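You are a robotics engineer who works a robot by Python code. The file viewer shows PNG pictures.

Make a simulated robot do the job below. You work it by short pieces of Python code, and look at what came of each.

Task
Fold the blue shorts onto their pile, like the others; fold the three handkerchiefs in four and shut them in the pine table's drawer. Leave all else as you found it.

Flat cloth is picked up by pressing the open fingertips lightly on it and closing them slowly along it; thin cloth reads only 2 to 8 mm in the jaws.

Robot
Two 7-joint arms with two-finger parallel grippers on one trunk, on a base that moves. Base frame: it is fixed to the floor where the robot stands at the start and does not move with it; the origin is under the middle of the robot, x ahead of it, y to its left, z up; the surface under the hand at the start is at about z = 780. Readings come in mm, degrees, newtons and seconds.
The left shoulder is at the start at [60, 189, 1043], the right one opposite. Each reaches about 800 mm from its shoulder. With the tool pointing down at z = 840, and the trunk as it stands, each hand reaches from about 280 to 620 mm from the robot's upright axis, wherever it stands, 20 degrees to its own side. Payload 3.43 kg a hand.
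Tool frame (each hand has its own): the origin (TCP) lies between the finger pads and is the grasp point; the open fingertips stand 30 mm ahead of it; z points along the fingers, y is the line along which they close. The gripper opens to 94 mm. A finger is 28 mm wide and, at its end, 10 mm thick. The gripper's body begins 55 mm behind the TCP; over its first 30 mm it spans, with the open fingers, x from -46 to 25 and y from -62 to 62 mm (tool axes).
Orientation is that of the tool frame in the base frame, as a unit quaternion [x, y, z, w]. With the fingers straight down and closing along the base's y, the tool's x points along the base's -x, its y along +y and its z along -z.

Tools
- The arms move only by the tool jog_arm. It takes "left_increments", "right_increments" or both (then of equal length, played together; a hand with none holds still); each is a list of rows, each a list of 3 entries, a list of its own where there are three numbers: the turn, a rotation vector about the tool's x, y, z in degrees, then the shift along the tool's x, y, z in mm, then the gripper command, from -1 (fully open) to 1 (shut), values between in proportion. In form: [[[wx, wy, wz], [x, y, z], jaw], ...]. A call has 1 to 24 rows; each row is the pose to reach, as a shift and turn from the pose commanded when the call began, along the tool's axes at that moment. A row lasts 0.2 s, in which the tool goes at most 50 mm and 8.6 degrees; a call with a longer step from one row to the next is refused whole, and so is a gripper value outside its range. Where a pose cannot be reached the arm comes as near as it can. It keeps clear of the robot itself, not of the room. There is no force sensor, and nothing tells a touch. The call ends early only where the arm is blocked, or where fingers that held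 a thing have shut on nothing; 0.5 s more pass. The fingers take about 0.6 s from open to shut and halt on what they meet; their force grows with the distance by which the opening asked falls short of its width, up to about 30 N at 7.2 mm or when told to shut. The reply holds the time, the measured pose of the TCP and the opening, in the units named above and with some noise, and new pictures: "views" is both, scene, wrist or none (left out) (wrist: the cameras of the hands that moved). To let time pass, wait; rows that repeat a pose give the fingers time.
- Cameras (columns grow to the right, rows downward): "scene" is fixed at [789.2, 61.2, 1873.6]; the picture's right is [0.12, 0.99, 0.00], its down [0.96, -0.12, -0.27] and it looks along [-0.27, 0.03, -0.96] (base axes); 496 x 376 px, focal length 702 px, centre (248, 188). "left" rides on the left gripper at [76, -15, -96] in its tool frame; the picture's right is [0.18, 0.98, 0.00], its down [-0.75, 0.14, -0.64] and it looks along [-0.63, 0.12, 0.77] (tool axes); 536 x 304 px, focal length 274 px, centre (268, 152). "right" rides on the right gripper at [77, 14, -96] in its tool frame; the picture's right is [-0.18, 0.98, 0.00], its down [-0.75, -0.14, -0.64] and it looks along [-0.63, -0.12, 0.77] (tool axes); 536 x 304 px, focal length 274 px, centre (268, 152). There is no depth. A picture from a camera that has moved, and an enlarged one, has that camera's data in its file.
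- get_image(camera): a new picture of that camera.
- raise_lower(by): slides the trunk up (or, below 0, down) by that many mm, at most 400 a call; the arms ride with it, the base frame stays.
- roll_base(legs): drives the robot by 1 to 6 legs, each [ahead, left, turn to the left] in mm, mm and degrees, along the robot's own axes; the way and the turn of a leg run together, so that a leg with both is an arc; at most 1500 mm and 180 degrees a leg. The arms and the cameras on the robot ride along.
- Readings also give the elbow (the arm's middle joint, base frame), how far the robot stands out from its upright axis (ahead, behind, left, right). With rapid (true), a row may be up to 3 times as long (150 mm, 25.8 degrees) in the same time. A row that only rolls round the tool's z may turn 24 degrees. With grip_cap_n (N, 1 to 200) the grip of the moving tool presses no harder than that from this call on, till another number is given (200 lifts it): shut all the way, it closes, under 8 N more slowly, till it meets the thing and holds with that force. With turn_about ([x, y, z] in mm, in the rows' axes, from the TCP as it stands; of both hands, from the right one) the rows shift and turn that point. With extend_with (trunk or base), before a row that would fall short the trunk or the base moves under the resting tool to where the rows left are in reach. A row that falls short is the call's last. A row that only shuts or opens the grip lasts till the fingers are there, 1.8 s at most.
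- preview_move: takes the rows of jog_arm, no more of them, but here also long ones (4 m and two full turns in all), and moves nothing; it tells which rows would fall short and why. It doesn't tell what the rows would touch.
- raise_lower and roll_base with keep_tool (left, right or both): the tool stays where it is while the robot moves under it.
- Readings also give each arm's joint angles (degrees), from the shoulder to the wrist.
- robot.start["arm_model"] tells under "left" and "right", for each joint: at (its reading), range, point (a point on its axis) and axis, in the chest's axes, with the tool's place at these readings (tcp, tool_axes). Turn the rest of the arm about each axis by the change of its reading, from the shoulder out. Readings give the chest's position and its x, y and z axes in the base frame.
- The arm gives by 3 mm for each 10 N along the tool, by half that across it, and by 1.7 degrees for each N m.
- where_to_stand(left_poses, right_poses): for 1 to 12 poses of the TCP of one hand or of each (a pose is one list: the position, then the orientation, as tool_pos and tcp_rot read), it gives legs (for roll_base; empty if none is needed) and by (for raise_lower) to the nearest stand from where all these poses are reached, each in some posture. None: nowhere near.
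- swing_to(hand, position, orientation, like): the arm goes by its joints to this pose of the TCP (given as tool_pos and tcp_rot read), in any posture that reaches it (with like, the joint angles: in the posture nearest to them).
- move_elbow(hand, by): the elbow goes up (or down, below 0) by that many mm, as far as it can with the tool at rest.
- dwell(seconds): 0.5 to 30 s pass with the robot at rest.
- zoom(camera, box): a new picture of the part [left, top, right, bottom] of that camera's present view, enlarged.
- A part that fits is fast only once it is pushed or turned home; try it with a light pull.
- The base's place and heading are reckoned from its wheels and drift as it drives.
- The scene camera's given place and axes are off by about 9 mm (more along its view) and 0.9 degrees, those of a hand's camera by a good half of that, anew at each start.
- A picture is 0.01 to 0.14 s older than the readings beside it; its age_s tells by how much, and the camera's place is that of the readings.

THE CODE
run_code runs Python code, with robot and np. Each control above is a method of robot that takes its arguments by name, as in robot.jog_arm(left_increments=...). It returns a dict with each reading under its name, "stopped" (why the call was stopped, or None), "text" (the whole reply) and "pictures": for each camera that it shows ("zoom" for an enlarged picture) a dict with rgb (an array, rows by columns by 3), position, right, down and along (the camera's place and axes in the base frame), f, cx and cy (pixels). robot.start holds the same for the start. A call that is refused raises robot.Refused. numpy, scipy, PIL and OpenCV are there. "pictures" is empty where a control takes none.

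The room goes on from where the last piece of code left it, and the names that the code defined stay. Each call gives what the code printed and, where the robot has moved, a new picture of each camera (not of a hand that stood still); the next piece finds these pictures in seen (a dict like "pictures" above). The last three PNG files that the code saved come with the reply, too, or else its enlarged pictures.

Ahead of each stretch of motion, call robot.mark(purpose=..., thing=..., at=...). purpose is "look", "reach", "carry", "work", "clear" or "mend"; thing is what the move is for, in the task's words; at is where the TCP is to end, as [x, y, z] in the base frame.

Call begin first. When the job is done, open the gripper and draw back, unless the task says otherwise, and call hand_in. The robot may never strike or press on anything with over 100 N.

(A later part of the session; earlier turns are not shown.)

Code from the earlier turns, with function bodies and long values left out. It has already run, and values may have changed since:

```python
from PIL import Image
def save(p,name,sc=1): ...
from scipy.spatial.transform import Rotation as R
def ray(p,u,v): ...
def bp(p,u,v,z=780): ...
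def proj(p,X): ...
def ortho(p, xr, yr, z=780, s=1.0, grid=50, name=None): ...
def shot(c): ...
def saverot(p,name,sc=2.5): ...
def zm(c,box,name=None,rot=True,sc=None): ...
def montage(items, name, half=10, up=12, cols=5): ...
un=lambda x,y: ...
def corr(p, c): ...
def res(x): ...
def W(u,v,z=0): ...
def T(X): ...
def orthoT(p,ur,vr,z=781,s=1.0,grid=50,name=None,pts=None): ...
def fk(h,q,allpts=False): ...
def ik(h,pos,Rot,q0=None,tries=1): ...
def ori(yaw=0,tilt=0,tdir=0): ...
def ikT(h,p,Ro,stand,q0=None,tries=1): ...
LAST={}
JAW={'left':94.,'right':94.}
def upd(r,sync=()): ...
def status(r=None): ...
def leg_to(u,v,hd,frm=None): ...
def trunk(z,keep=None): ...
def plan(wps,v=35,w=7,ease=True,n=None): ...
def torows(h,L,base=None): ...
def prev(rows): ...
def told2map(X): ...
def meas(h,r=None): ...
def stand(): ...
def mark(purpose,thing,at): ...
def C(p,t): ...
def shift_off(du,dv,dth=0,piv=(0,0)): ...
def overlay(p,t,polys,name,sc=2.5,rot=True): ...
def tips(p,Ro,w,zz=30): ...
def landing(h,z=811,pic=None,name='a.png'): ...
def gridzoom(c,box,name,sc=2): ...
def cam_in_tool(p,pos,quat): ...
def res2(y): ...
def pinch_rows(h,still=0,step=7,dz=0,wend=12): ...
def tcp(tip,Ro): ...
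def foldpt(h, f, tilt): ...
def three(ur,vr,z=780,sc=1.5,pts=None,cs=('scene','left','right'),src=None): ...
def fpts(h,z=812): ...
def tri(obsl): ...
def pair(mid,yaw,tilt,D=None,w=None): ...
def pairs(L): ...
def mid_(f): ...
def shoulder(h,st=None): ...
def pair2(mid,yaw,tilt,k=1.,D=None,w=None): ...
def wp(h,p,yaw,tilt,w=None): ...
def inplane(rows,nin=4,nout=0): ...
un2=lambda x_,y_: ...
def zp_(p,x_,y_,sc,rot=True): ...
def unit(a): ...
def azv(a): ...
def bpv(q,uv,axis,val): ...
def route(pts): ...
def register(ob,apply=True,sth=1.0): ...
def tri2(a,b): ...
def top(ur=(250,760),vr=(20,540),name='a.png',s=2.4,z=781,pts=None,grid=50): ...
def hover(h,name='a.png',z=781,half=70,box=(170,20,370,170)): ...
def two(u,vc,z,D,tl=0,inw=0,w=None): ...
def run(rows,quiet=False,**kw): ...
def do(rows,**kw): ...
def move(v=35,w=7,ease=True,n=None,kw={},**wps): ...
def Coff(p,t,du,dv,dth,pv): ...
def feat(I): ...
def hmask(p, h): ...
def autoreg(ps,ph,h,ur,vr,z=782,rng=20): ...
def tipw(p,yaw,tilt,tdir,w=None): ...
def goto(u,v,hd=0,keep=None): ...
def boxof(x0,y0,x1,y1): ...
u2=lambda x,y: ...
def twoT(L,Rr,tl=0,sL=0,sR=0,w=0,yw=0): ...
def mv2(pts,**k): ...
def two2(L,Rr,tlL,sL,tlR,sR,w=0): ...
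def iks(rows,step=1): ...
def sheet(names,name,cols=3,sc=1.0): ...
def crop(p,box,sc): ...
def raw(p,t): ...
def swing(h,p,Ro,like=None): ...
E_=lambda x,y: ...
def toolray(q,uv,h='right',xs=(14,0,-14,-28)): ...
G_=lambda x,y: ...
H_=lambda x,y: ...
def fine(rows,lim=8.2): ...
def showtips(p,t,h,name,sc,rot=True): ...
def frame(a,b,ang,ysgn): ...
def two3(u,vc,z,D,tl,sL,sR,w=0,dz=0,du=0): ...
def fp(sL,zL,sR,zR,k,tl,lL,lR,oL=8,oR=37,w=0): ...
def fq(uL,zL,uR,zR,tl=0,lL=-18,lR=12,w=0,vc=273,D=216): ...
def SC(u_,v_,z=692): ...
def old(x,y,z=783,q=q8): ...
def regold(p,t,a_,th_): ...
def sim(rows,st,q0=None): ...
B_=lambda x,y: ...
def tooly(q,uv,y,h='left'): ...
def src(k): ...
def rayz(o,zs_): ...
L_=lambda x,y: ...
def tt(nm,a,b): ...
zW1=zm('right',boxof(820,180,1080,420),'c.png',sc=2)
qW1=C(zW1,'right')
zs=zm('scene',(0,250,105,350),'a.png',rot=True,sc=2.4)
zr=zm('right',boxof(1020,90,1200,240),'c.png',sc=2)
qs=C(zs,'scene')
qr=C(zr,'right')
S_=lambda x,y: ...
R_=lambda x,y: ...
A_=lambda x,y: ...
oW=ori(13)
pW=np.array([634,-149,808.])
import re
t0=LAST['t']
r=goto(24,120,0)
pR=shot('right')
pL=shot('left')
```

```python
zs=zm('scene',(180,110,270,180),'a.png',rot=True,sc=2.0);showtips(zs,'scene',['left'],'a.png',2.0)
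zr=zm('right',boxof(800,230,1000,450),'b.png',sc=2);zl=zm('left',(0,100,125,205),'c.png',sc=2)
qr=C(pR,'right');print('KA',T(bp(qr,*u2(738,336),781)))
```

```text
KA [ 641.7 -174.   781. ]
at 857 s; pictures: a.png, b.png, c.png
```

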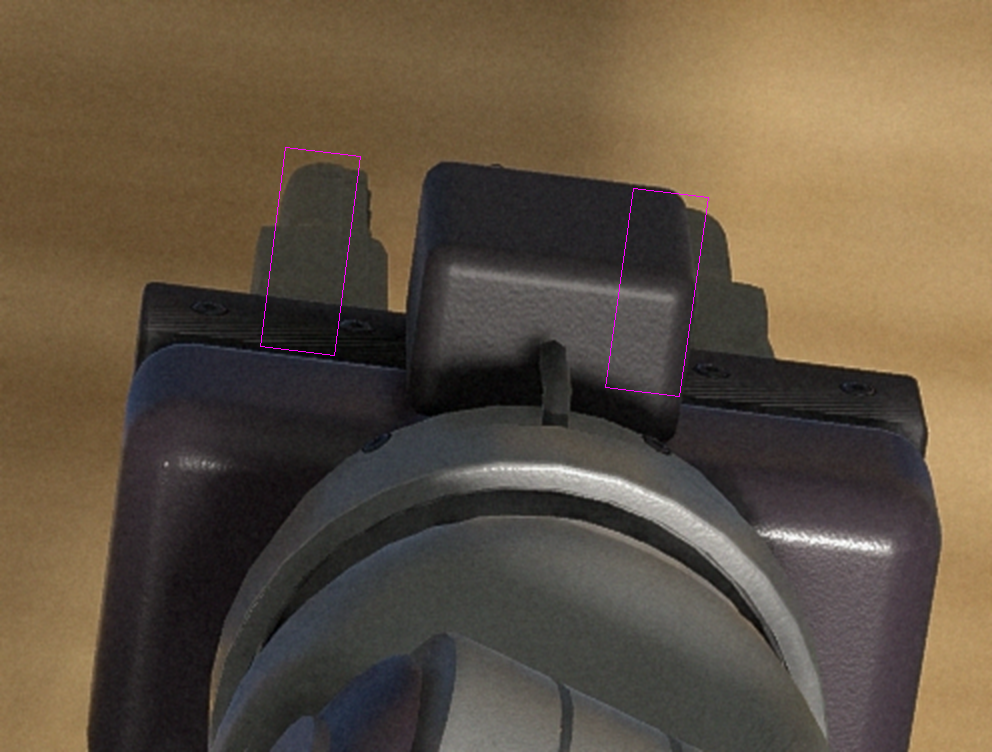

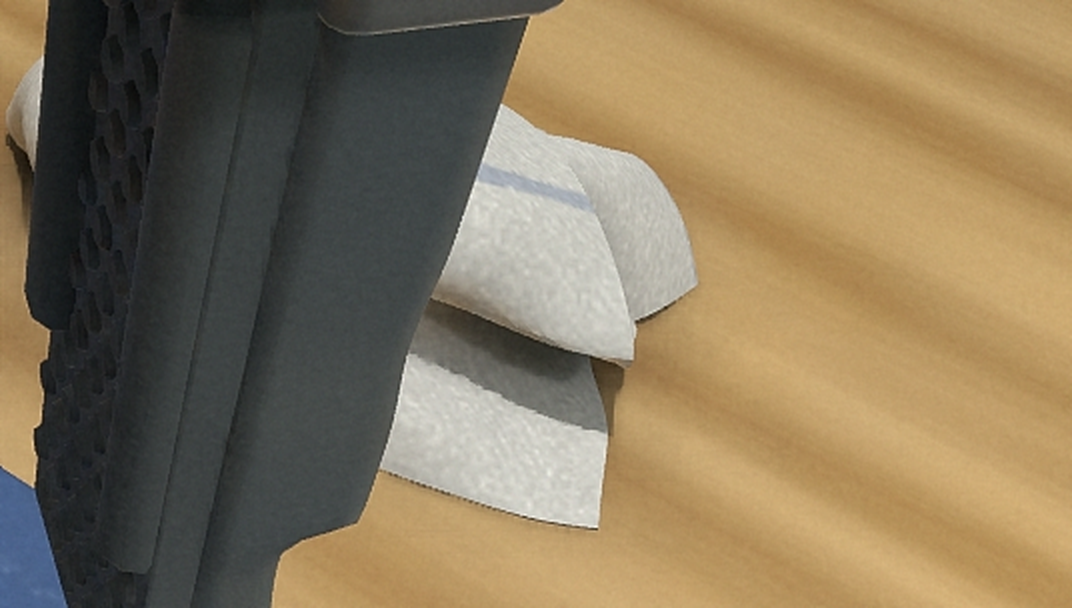

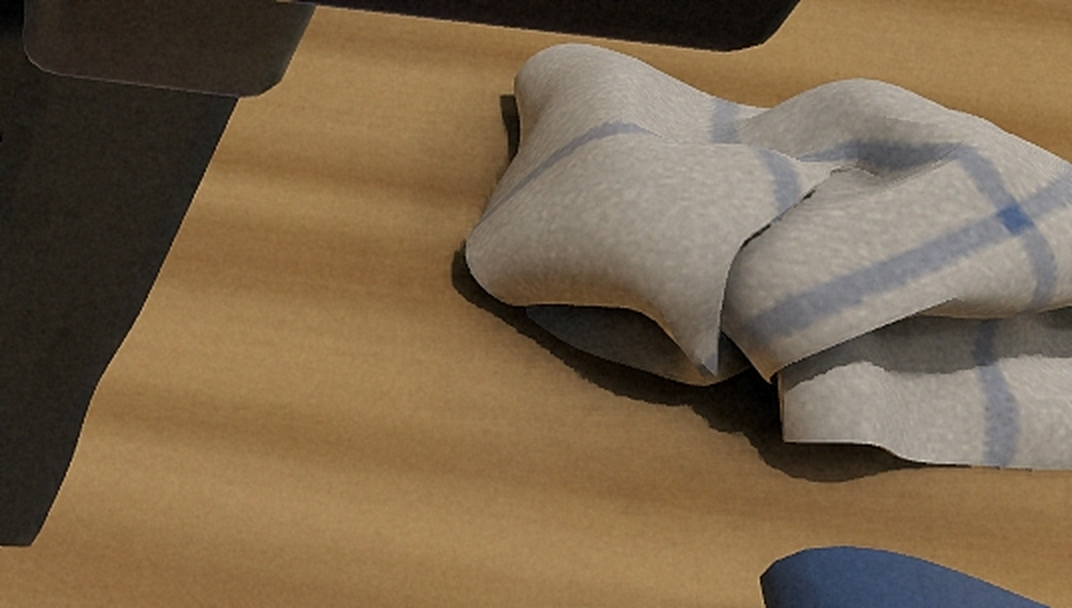

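```python
shift_off(-1.5,-1.5,0)
oW=ori(13,1,-5)
rows=plan({'right':[((585,-152,925),ori(22),48),((622,-151,842),oW,48)]},[30,18],7);iks(rows,4)
iks({'right':[(np.array([638,-150,808.]),ori(13),48)]})
mark('reach','white handkerchief',(636,-150,808));do(rows)
zr=hover('right','b.png',z=781.5,half=65,box=(150,0,390,170))
zr2=zm('right',(160,20,390,170),'a.png',sc=2)
```

```text
right [ 14.  32.  23.  97.   0.  28. -61.] 0.0
right [ 10.  57.  13.  68.  -0.  42. -37.] 0.0
right [  9.  76.   6.  49.   0.  48. -26.] 0.0
right [  9.  85.   4.  41.   0.  49. -22.] 0.0
right [  9. 104. -12.  32.  -0.  55. -22.] 6.8
12 rows: every row is in reach
t 859.8 stand [  17.8  126.9    0.  1211.5]
left [453.2 175.8 961.2] err [ 2.1 -0.1 -1.3] rot err 0.2 w 36.3 q [-20.2  44.5   5.8 105.2  -0.1  24.1  19.7]
right [ 624.2 -151.1  840.6] err [ 2.2 -0.1 -1.4] rot err 0.3 w 47.4 q [  9.2  85.8   3.6  39.5   0.1  50.3 -22.2]
at 860 s; pictures: scene, right, b.png, a.png
```

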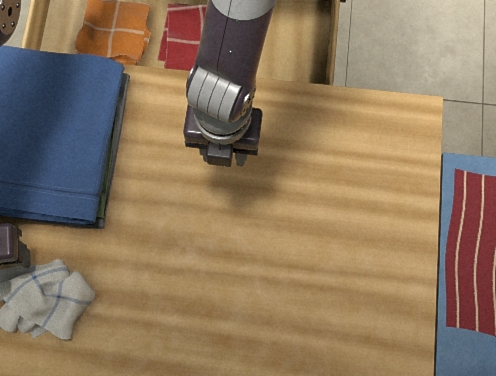

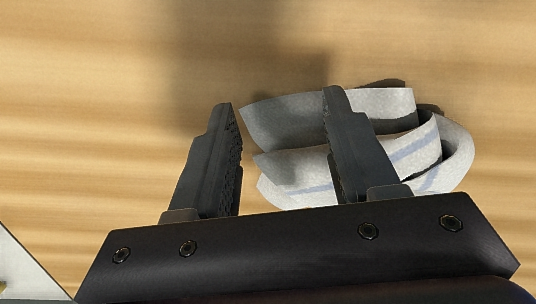

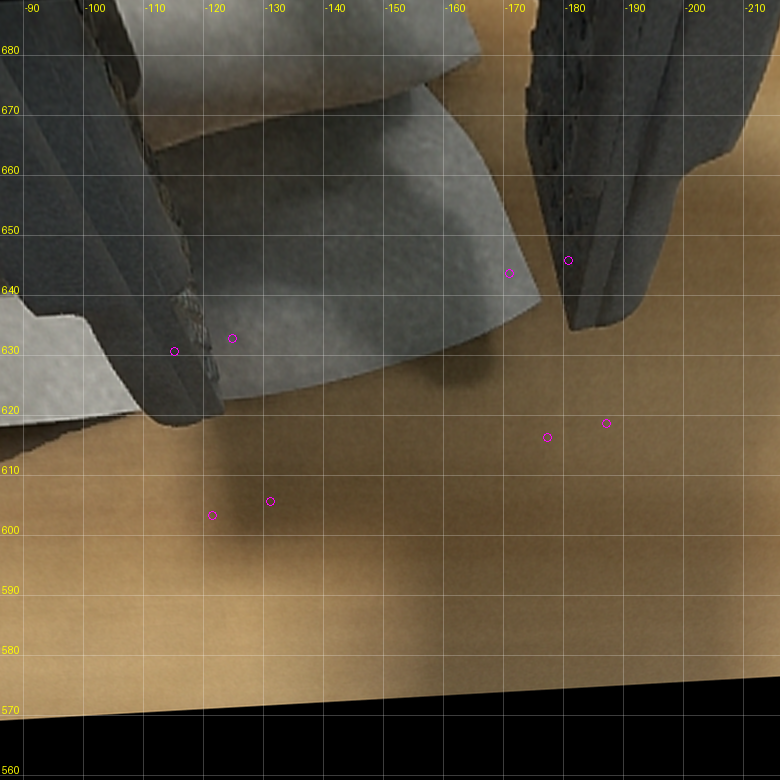

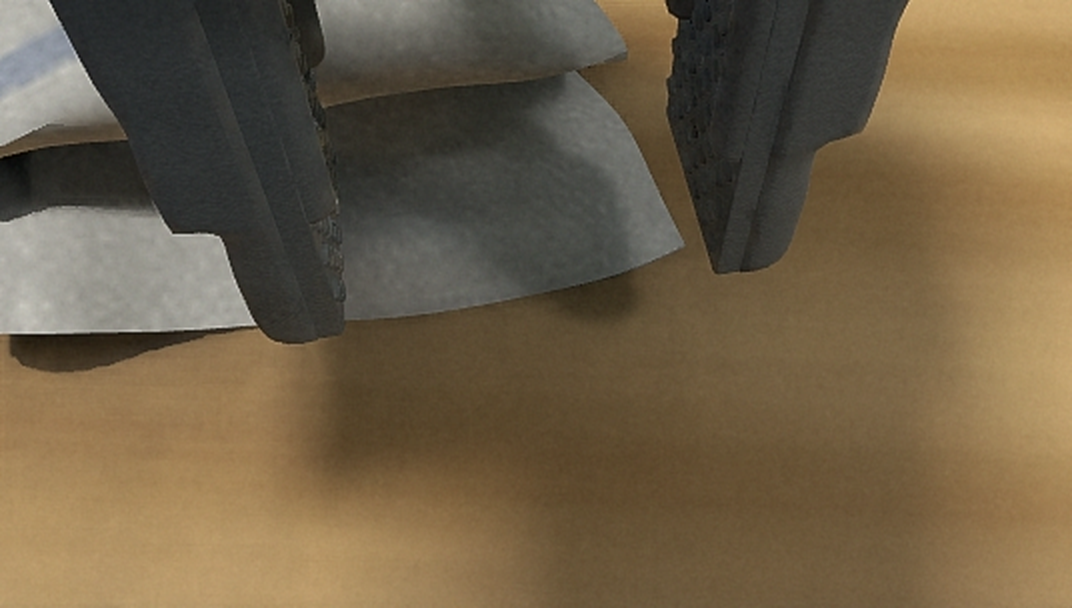

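```python
upd({},('left',))
def oriW(yaw,fwd,side):
    ex=np.array([np.cos(np.radians(yaw)),np.sin(np.radians(yaw)),0]);ey=np.array([-ex[1],ex[0],0])
    return R.from_rotvec(-ey*np.radians(fwd)+ex*np.radians(side)).as_matrix()@ori(yaw)
for fwd in(1.5,2,2.5,3):
    o=oriW(18,fwd,2);tp=np.array([638,-152,778.5])
    print(fwd,np.round(o[:,2],3),np.round(o[:,1],3));prev({'right':[(tcp(tp,o),o,48),(tcp(tp+[4,-13,0],o),o,48)]})
```

```text
1.5 [ 0.  0. -1.] [-0.3  0.9  0. ]
2 rows: right hand would fall short: row 1, 2 (row 1: joint 6 at its end (1 is at the shoulder); short by 18.0 mm and 3.0 degrees; no clear posture reaches the last pose from here; it does with the base 100.0 mm ahead and 0.0 to the left; it does with the tool turned by [5.0, -30.0, -1.0] degrees about the base axes; with extend_with the robot looks for a place from which the rows are in reach)
2 [ 0.  0. -1.] [-0.3  0.9  0. ]
2 rows: right hand would fall short: row 1, 2 (row 1: joint 6 at its end (1 is at the shoulder); short by 16.0 mm and 2.0 degrees; no clear posture reaches the last pose from here; it does with the base 100.0 mm ahead and 0.0 to the left; it does with the tool turned by [5.0, -30.0, -1.0] degrees about the base axes; with extend_with the robot looks for a place from which the rows are in reach)
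2.5 [ 0.  0. -1.] [-0.3  0.9  0. ]
2 rows: right hand would fall short: row 1, 2 (row 1: joint 6 at its end (1 is at the shoulder); short by 13.0 mm and 2.0 degrees; no clear posture reaches the last pose from here; it does with the base 100.0 mm ahead and 0.0 to the left; it does with the tool turned by [5.0, -30.0, -1.0] degrees about the base axes; with extend_with the robot looks for a place from which the rows are in reach)
3 [ 0.  0. -1.] [-0.3  0.9  0. ]
2 rows: right hand would fall short: row 1, 2 (row 1: joint 6 at its end (1 is at the shoulder); short by 10.0 mm and 1.0 degrees; no clear posture reaches the last pose from here; it does with the base 100.0 mm ahead and 0.0 to the left; it does with the tool turned by [5.0, -30.0, -1.0] degrees about the base axes; with extend_with the robot looks for a place from which the rows are in reach)
at 860 s; pictures: scene
```

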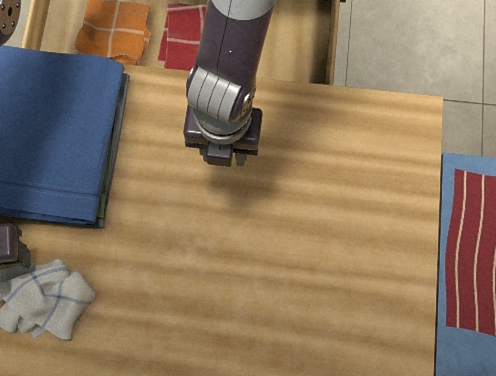

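```python
t0=LAST['t'];r=goto(48,122,0,keep='right');print(LAST['t']-t0);JAW['right']=48
zr=hover('right','b.png',z=781.5,half=65,box=(150,0,390,170))
o=oriW(18,1,2);tp=np.array([638,-152,778.5]);prev({'right':[(tcp(tp,o),o,48),(tcp(tp+[4,-13,0],o),o,48)]})
```

```text
t 860.9 stand [  44.   116.2    0.2 1211.5]
left [484.3 170.7 961.1] err [0. 0. 0.] rot err 0.0 w 36.3 q [-20.2  44.4   5.8 105.4  -0.1  24.1  19.7]
right [ 625.  -151.   839.5] err [0. 0. 0.] rot err 0.0 w 47.4 q [  9.1  75.1  11.4  52.2   0.2  40.3 -22.3]
1.1000000000000227
2 rows: every row is in reach
at 861 s; pictures: scene, left, b.png
```

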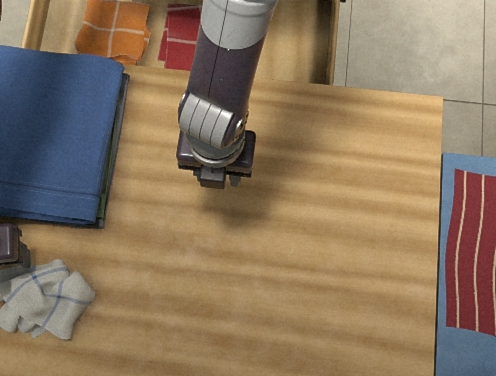

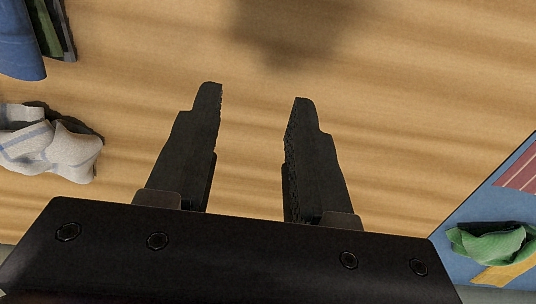

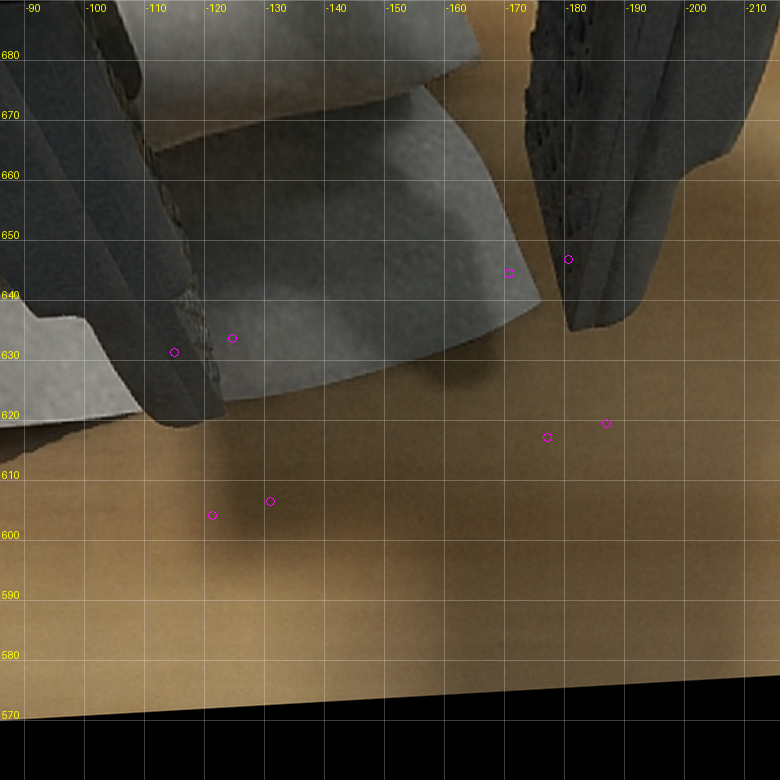

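```python
o=oriW(19,.5,2)
mark('reach','white handkerchief',tcp((641,-152,778.5),o))
move(v=[10,7,5],right=[(tcp((631,-154,795),o),o,48),(tcp((640,-152,786),o),o,48),(tcp((640.5,-152,778.5),o),o,48)])
zr2=zm('right',(160,20,390,170),'a.png',sc=2)
Image.open('a.png').point(lambda x:min(255,int(255*(x/255)**0.7*1.05))).save('a.png')
zl=zm('left',(0,90,125,195),'c.png',sc=2)
```

```text
7 rows: every row is in reach
t 862.6 stand [  43.7  116.2    0.2 1211.4]
left [483.1 170.8 961.4] err [-1.2  0.1  0.3] rot err 0.2 w 36.3 q [-20.2  44.6   5.8 105.2  -0.1  24.1  19.6]
right [ 640.  -152.7  811.1] err [-0.6  0.3  2.6] rot err 0.3 w 47.0 q [  9.8  88.4   4.7  39.    2.6  48.1 -30.5]
at 863 s; pictures: scene, right, a.png, c.png
```

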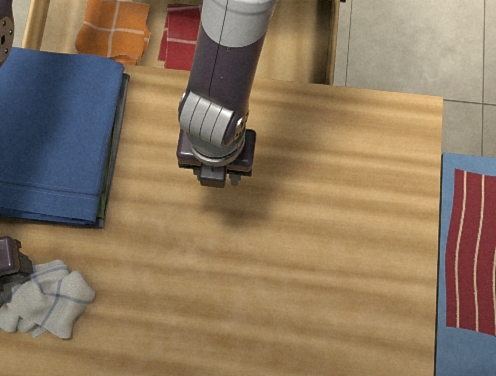

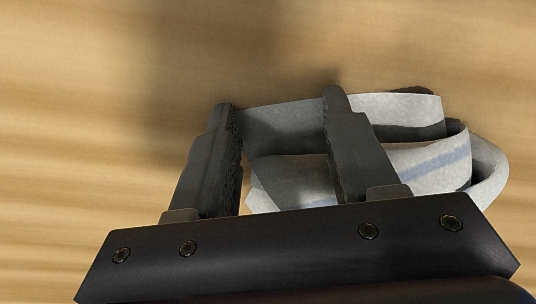

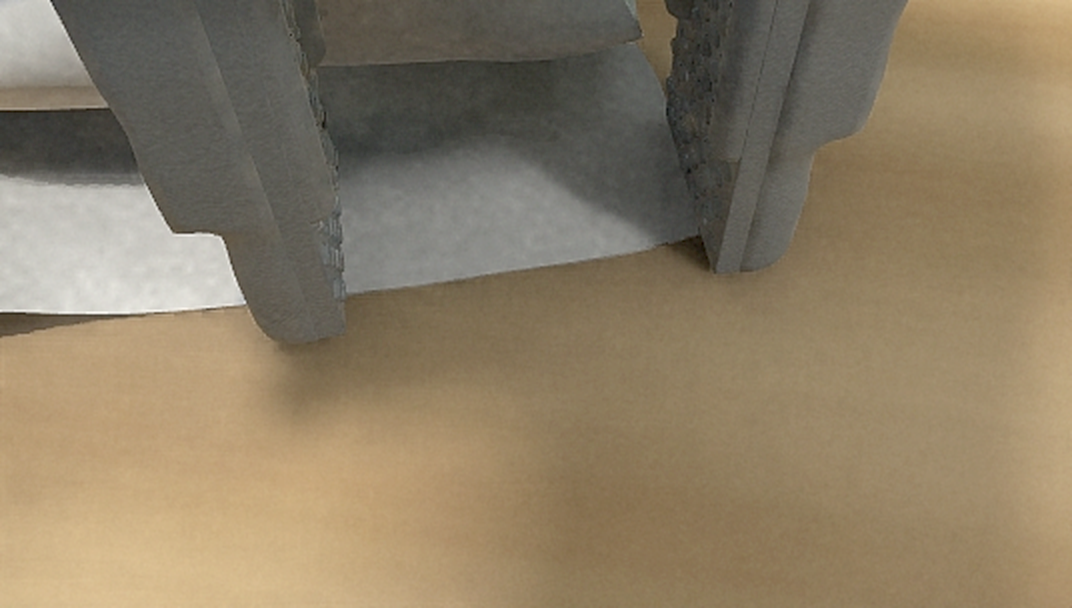

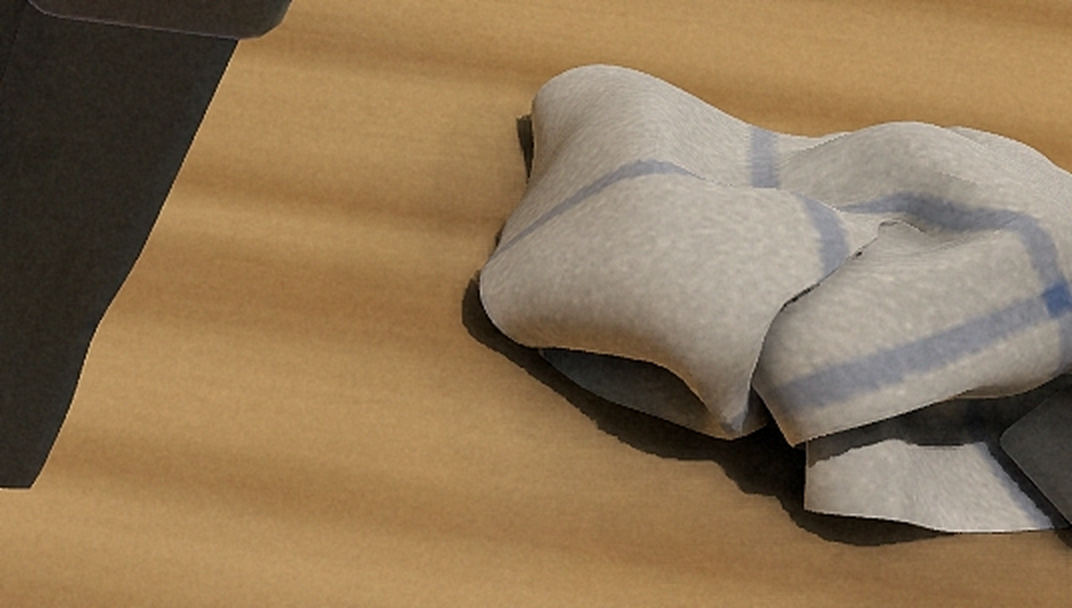

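```python
rr=pinch_rows('right',still=0.7,step=7)
mark('reach','white handkerchief',rr[-1][0])
run({'right':rr[:3]})
zr2=zm('right',(160,20,390,170),'a.png',sc=2)
Image.open('a.png').point(lambda x:min(255,int(255*(x/255)**0.7*1.05))).save('a.png')
```

```text
t 863.8 stand [  43.8  116.2    0.2 1211.3]
left [483.5 170.7 961.2] err [-0.8 -0.   0.1] rot err 0.1 w 36.3 q [-20.2  44.6   5.8 105.2  -0.1  24.2  19.6]
right [ 638.7 -147.   810.7] err [0.1 0.1 2.2] rot err 0.3 w 30.0 q [  9.3  87.3   5.5  40.2   3.   47.1 -30.2]
at 864 s; pictures: scene, right, a.png
```

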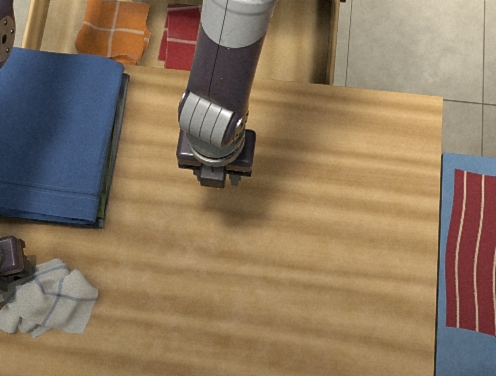

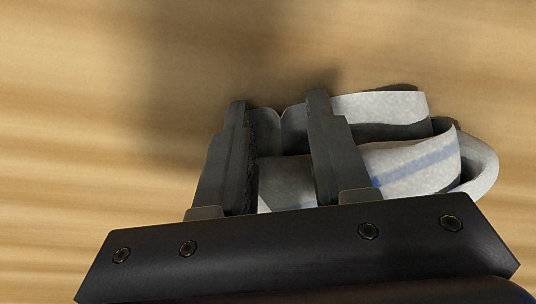

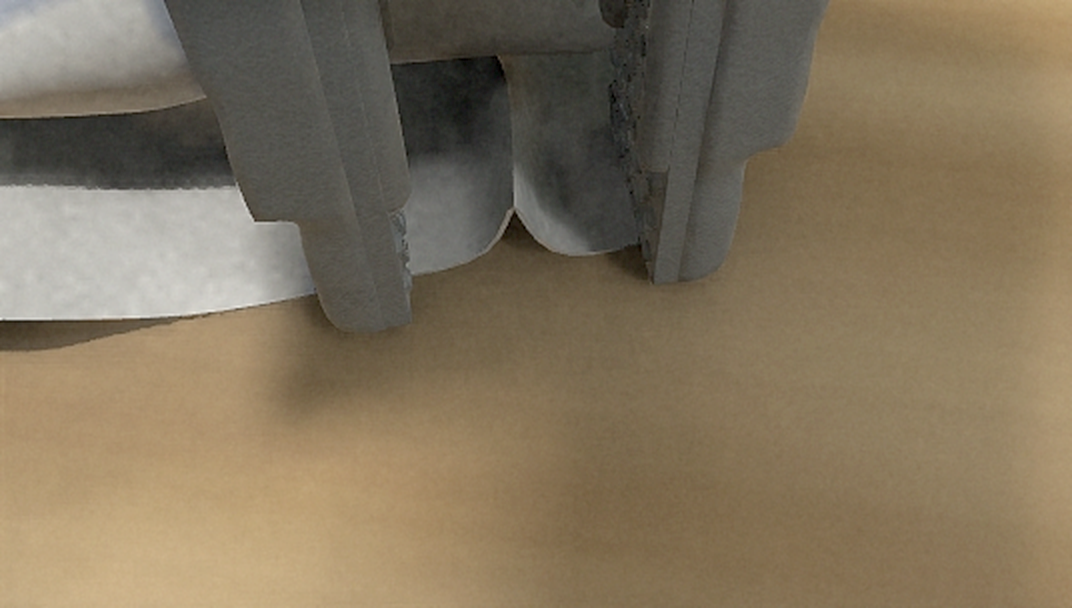

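```python
ex=np.array([np.cos(np.radians(19)),np.sin(np.radians(19)),0])
r2=[(a[0]-ex*min(3.5,1.2*(i+1)),a[1],a[2]) for i,a in enumerate(rr[3:])]
run({'right':r2})
zr2=zm('right',(160,20,390,170),'a.png',sc=2)
Image.open('a.png').point(lambda x:min(255,int(255*(x/255)**0.7*1.05))).save('a.png')
zs=zm('scene',(0,230,110,350),'b.png',rot=True,sc=2.0)
```

```text
t 865.0 stand [  43.7  116.2    0.2 1211.3]
left [483.5 170.6 961.2] err [-0.8 -0.1  0.1] rot err 0.1 w 36.3 q [-20.2  44.6   5.8 105.2  -0.1  24.2  19.6]
right [ 632.2 -139.8  810.4] err [-0.2  0.2  1.9] rot err 0.2 w 2.2 q [  8.5  84.7   7.5  43.2   2.7  44.9 -29.4]
at 865 s; pictures: scene, right, a.png, b.png
```

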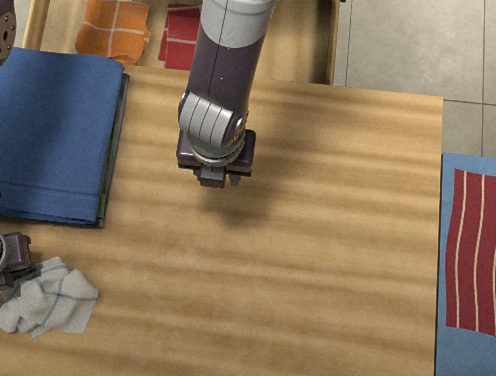

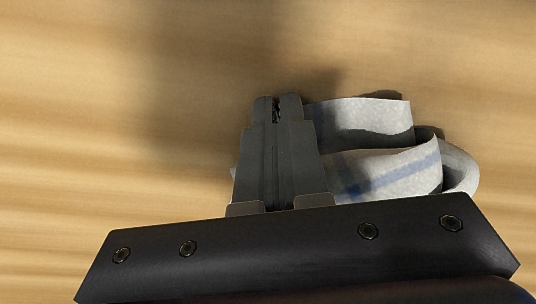

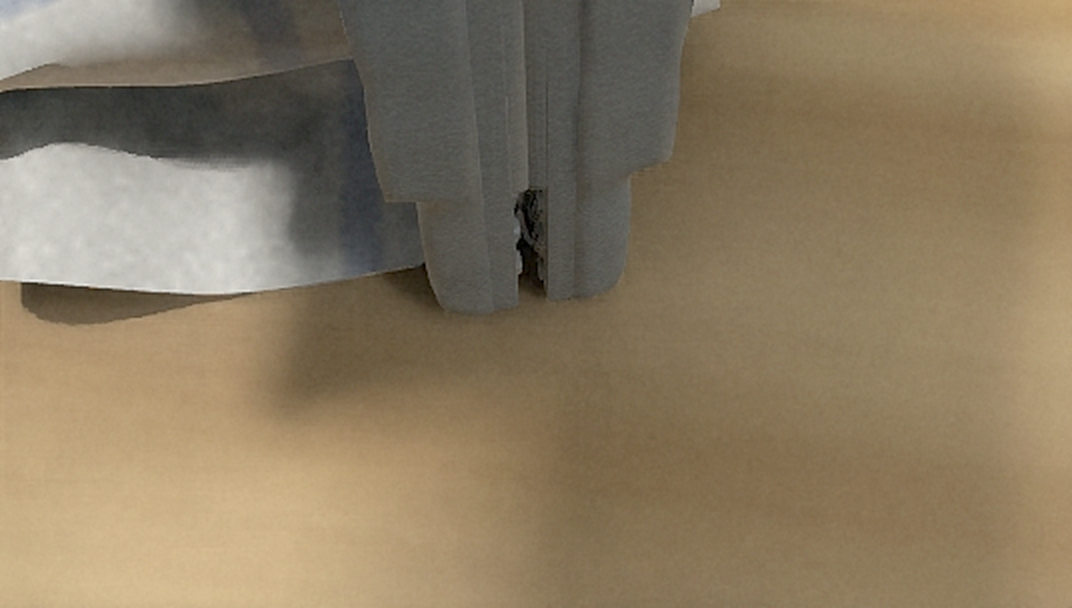

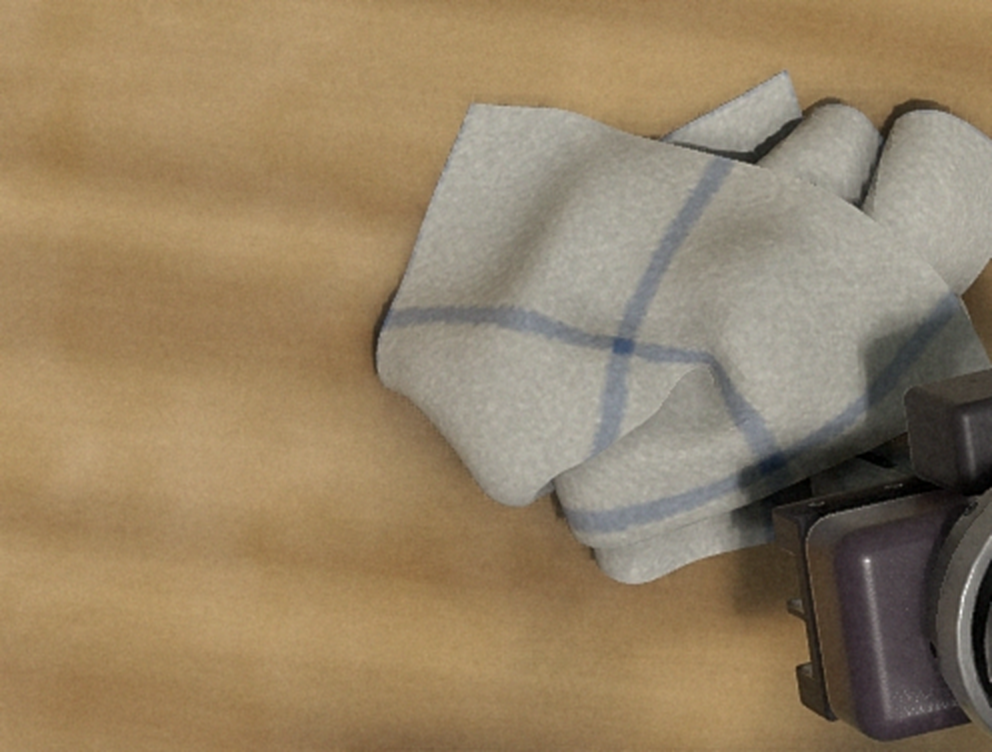

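```python
mark('carry','white handkerchief',(490,55,1175))
trunk(1285);JAW['right']=0
zr2=zm('right',(130,0,400,170),'a.png',sc=2)
zl=zm('left',(0,40,170,200),'c.png',sc=2)
```

```text
t 866.5 stand [  43.7  116.2    0.2 1284.7]
left [ 483.7  170.6 1034.4] err [0. 0. 0.] rot err 0.0 w 36.3 q [-20.2  44.6   5.7 105.3  -0.1  24.1  19.6]
right [ 632.4 -139.5  882.5] err [0. 0. 0.] rot err 0.0 w 2.2 q [  8.5  85.2   7.1  43.1   2.8  45.2 -29.4]
at 866 s; pictures: scene, right, left, a.png, c.png
```

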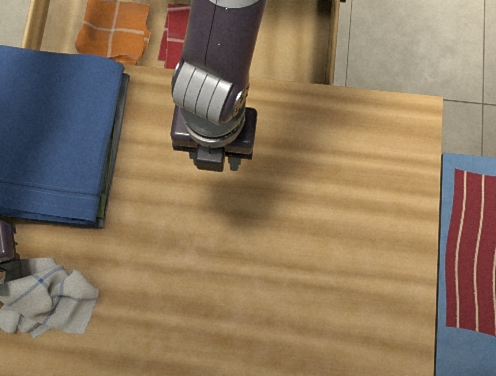

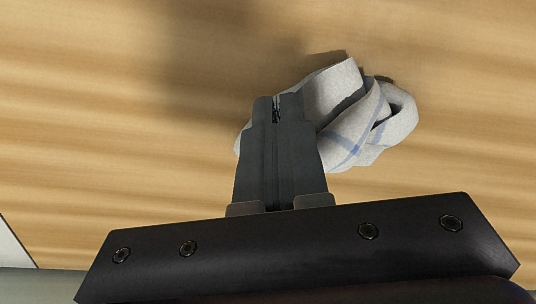

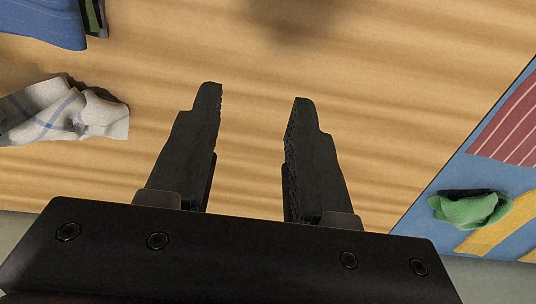

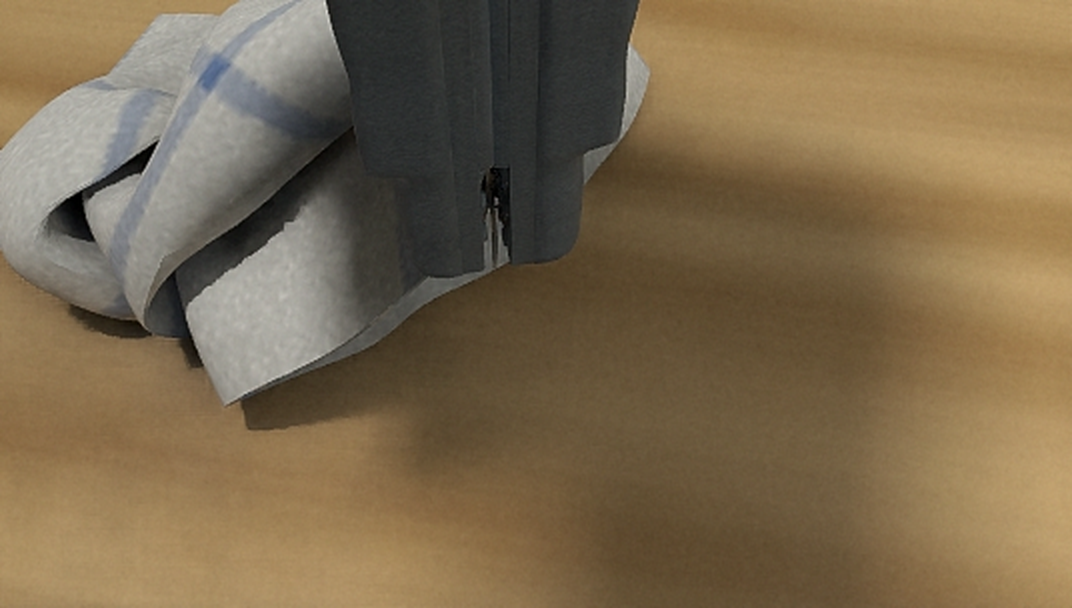

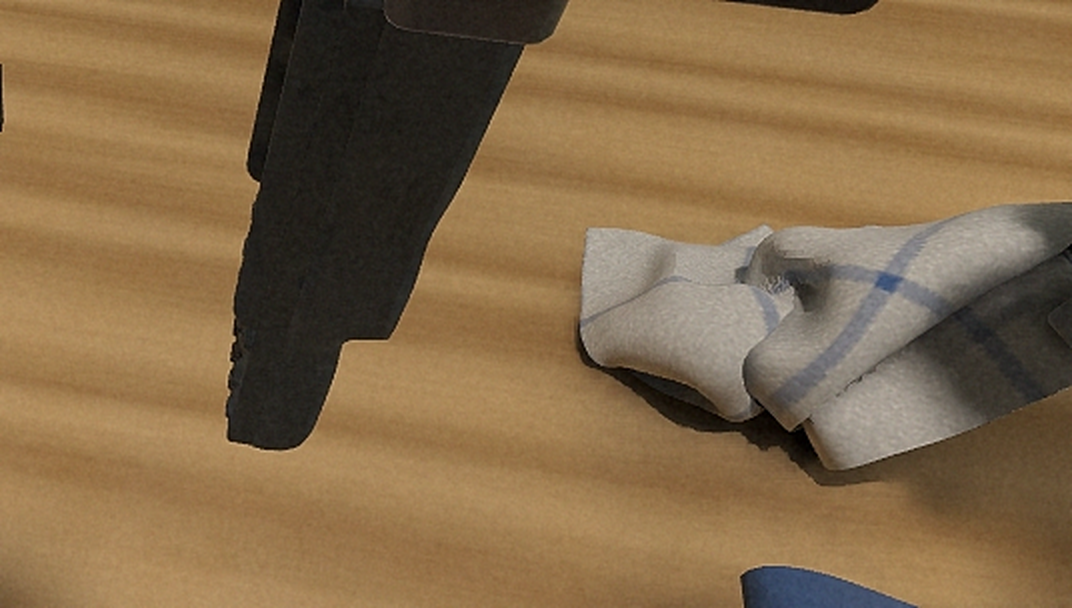

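```python
oBL=ori(-95,42,-95)
wr=[((640,-110,1010),ori(30,3,0),0),((630,-45,1140),ori(52,8,0),0),((565,45,1188),ori(76,6,0),0),((500,62,1178),ori(90,0,0),0)]
wl=[((484,215,1030),ori(-25,8,-90),38),((490,255,1022),ori(-52,20,-92),40),((497,275,1012),ori(-78,33,-94),40),((500,280,1005),oBL,40)]
rows=plan({'left':wl,'right':wr},[24,28,24,18],7);iks(rows,6)
mark('carry','white handkerchief',wr[-1][0]);do(rows)
robot.dwell(seconds=2.5)
pL=shot('left');saverot(pL,'a.png',2.5);pR=shot('right');saverot(pR,'c.png',2)
zs=zm('scene',(30,90,210,270),'b.png',rot=True,sc=2.2)
```

```text
left [-19.  45.   6. 105.   2.  24.  14.] 0.0
left [ -7.  41.  12. 105.  29.  22. -50.] 0.0
left [   6.   42.   21.   96.   47.   34. -110.] 0.0
left [  14.   49.   24.   84.   51.   51. -148.] 0.0
left [  15.   51.   24.   82.   51.   54. -153.] 0.0
right [  8.  85.   7.  43.   3.  46. -30.] 0.0
right [  3.  58.  11.  63.   0.  45. -37.] 0.0
right [ -7.  39.  10.  74.  -1.  49. -53.] 0.0
right [-18.  26.  13.  89.  -1.  50. -68.] 0.0
right [-19.  24.  14.  93.  -0.  49. -71.] 0.0
21 rows: every row is in reach
t 871.6 stand [  43.7  116.2    0.2 1284.8]
left [ 499.9  280.8 1005.8] err [-0.1  0.8  0.8] rot err 0.3 w 39.2 q [  14.9   49.2   26.1   82.1   51.9   53.3 -153.3]
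right [ 498.6   62.5 1177.9] err [-1.4  0.5 -0.1] rot err 0.5 w 2.2 q [-18.6  21.5  16.6  93.   -0.4  48.4 -70.9]
at 875 s; pictures: scene, right, left, a.png, c.png, b.png
```

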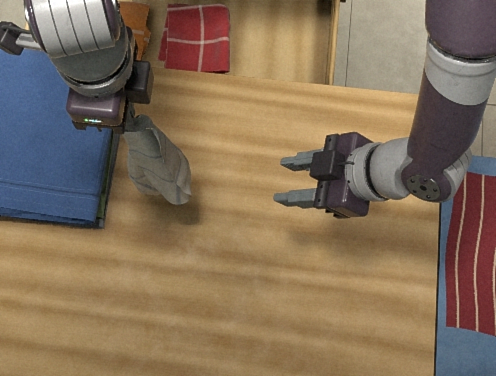

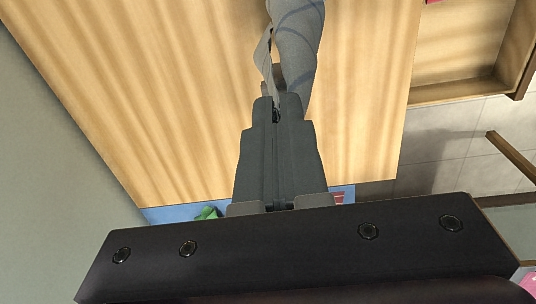

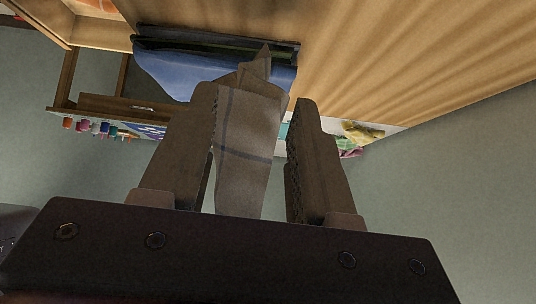

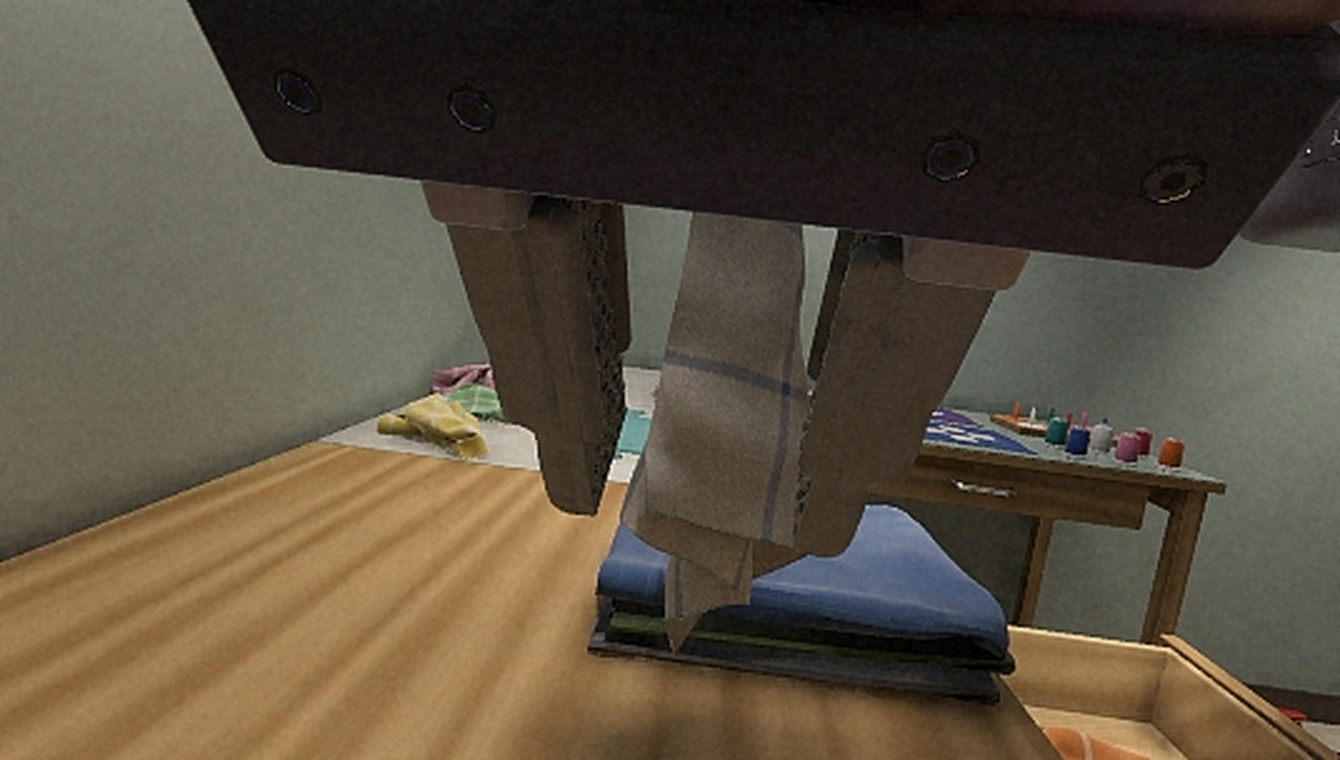

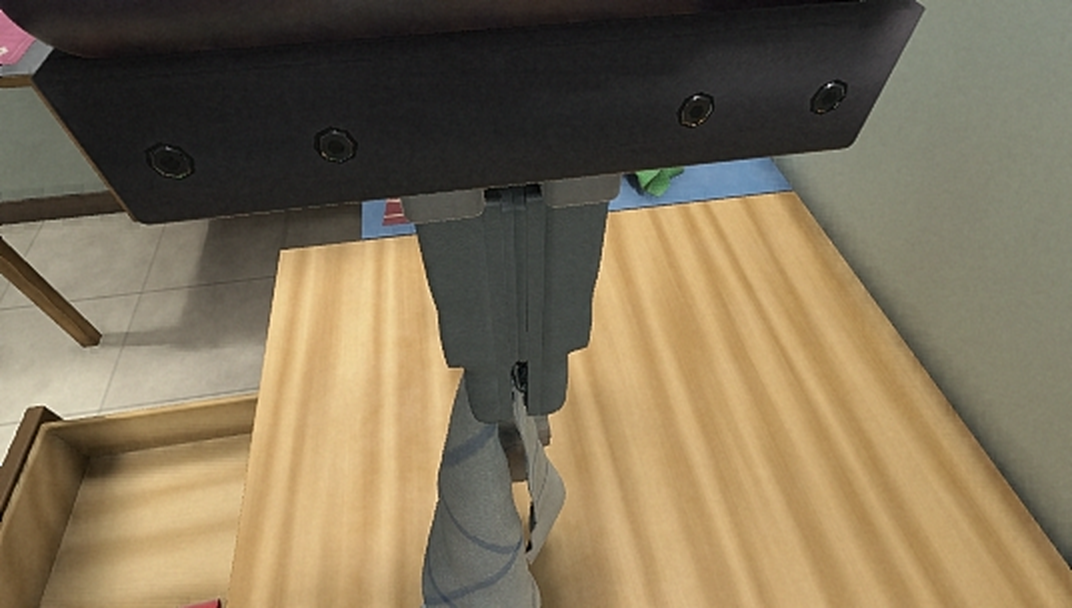

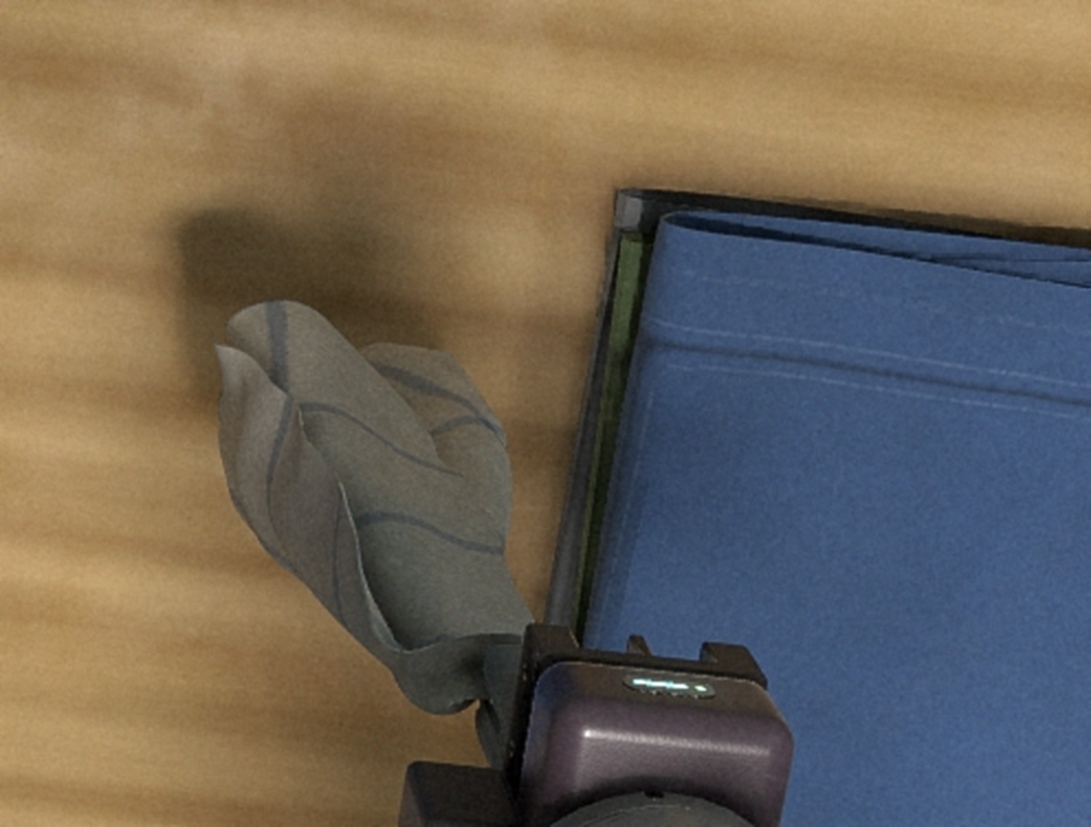

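```python
zs=zm('scene',(110,105,205,215),'b.png',rot=True,sc=2.4)
Image.open('b.png').point(lambda x:min(255,int(255*(x/255)**0.75*1.15))).save('b.png')
zl=zm('left',boxof(540,190,880,680),'a.png',sc=2.8)
Image.open('a.png').point(lambda x:min(255,int(255*(x/255)**0.65*1.2))).save('a.png')
zr=zm('right',boxof(500,400,780,760),'c.png',sc=2.6)
```

```text
at 875 s; pictures: b.png, a.png, c.png
```

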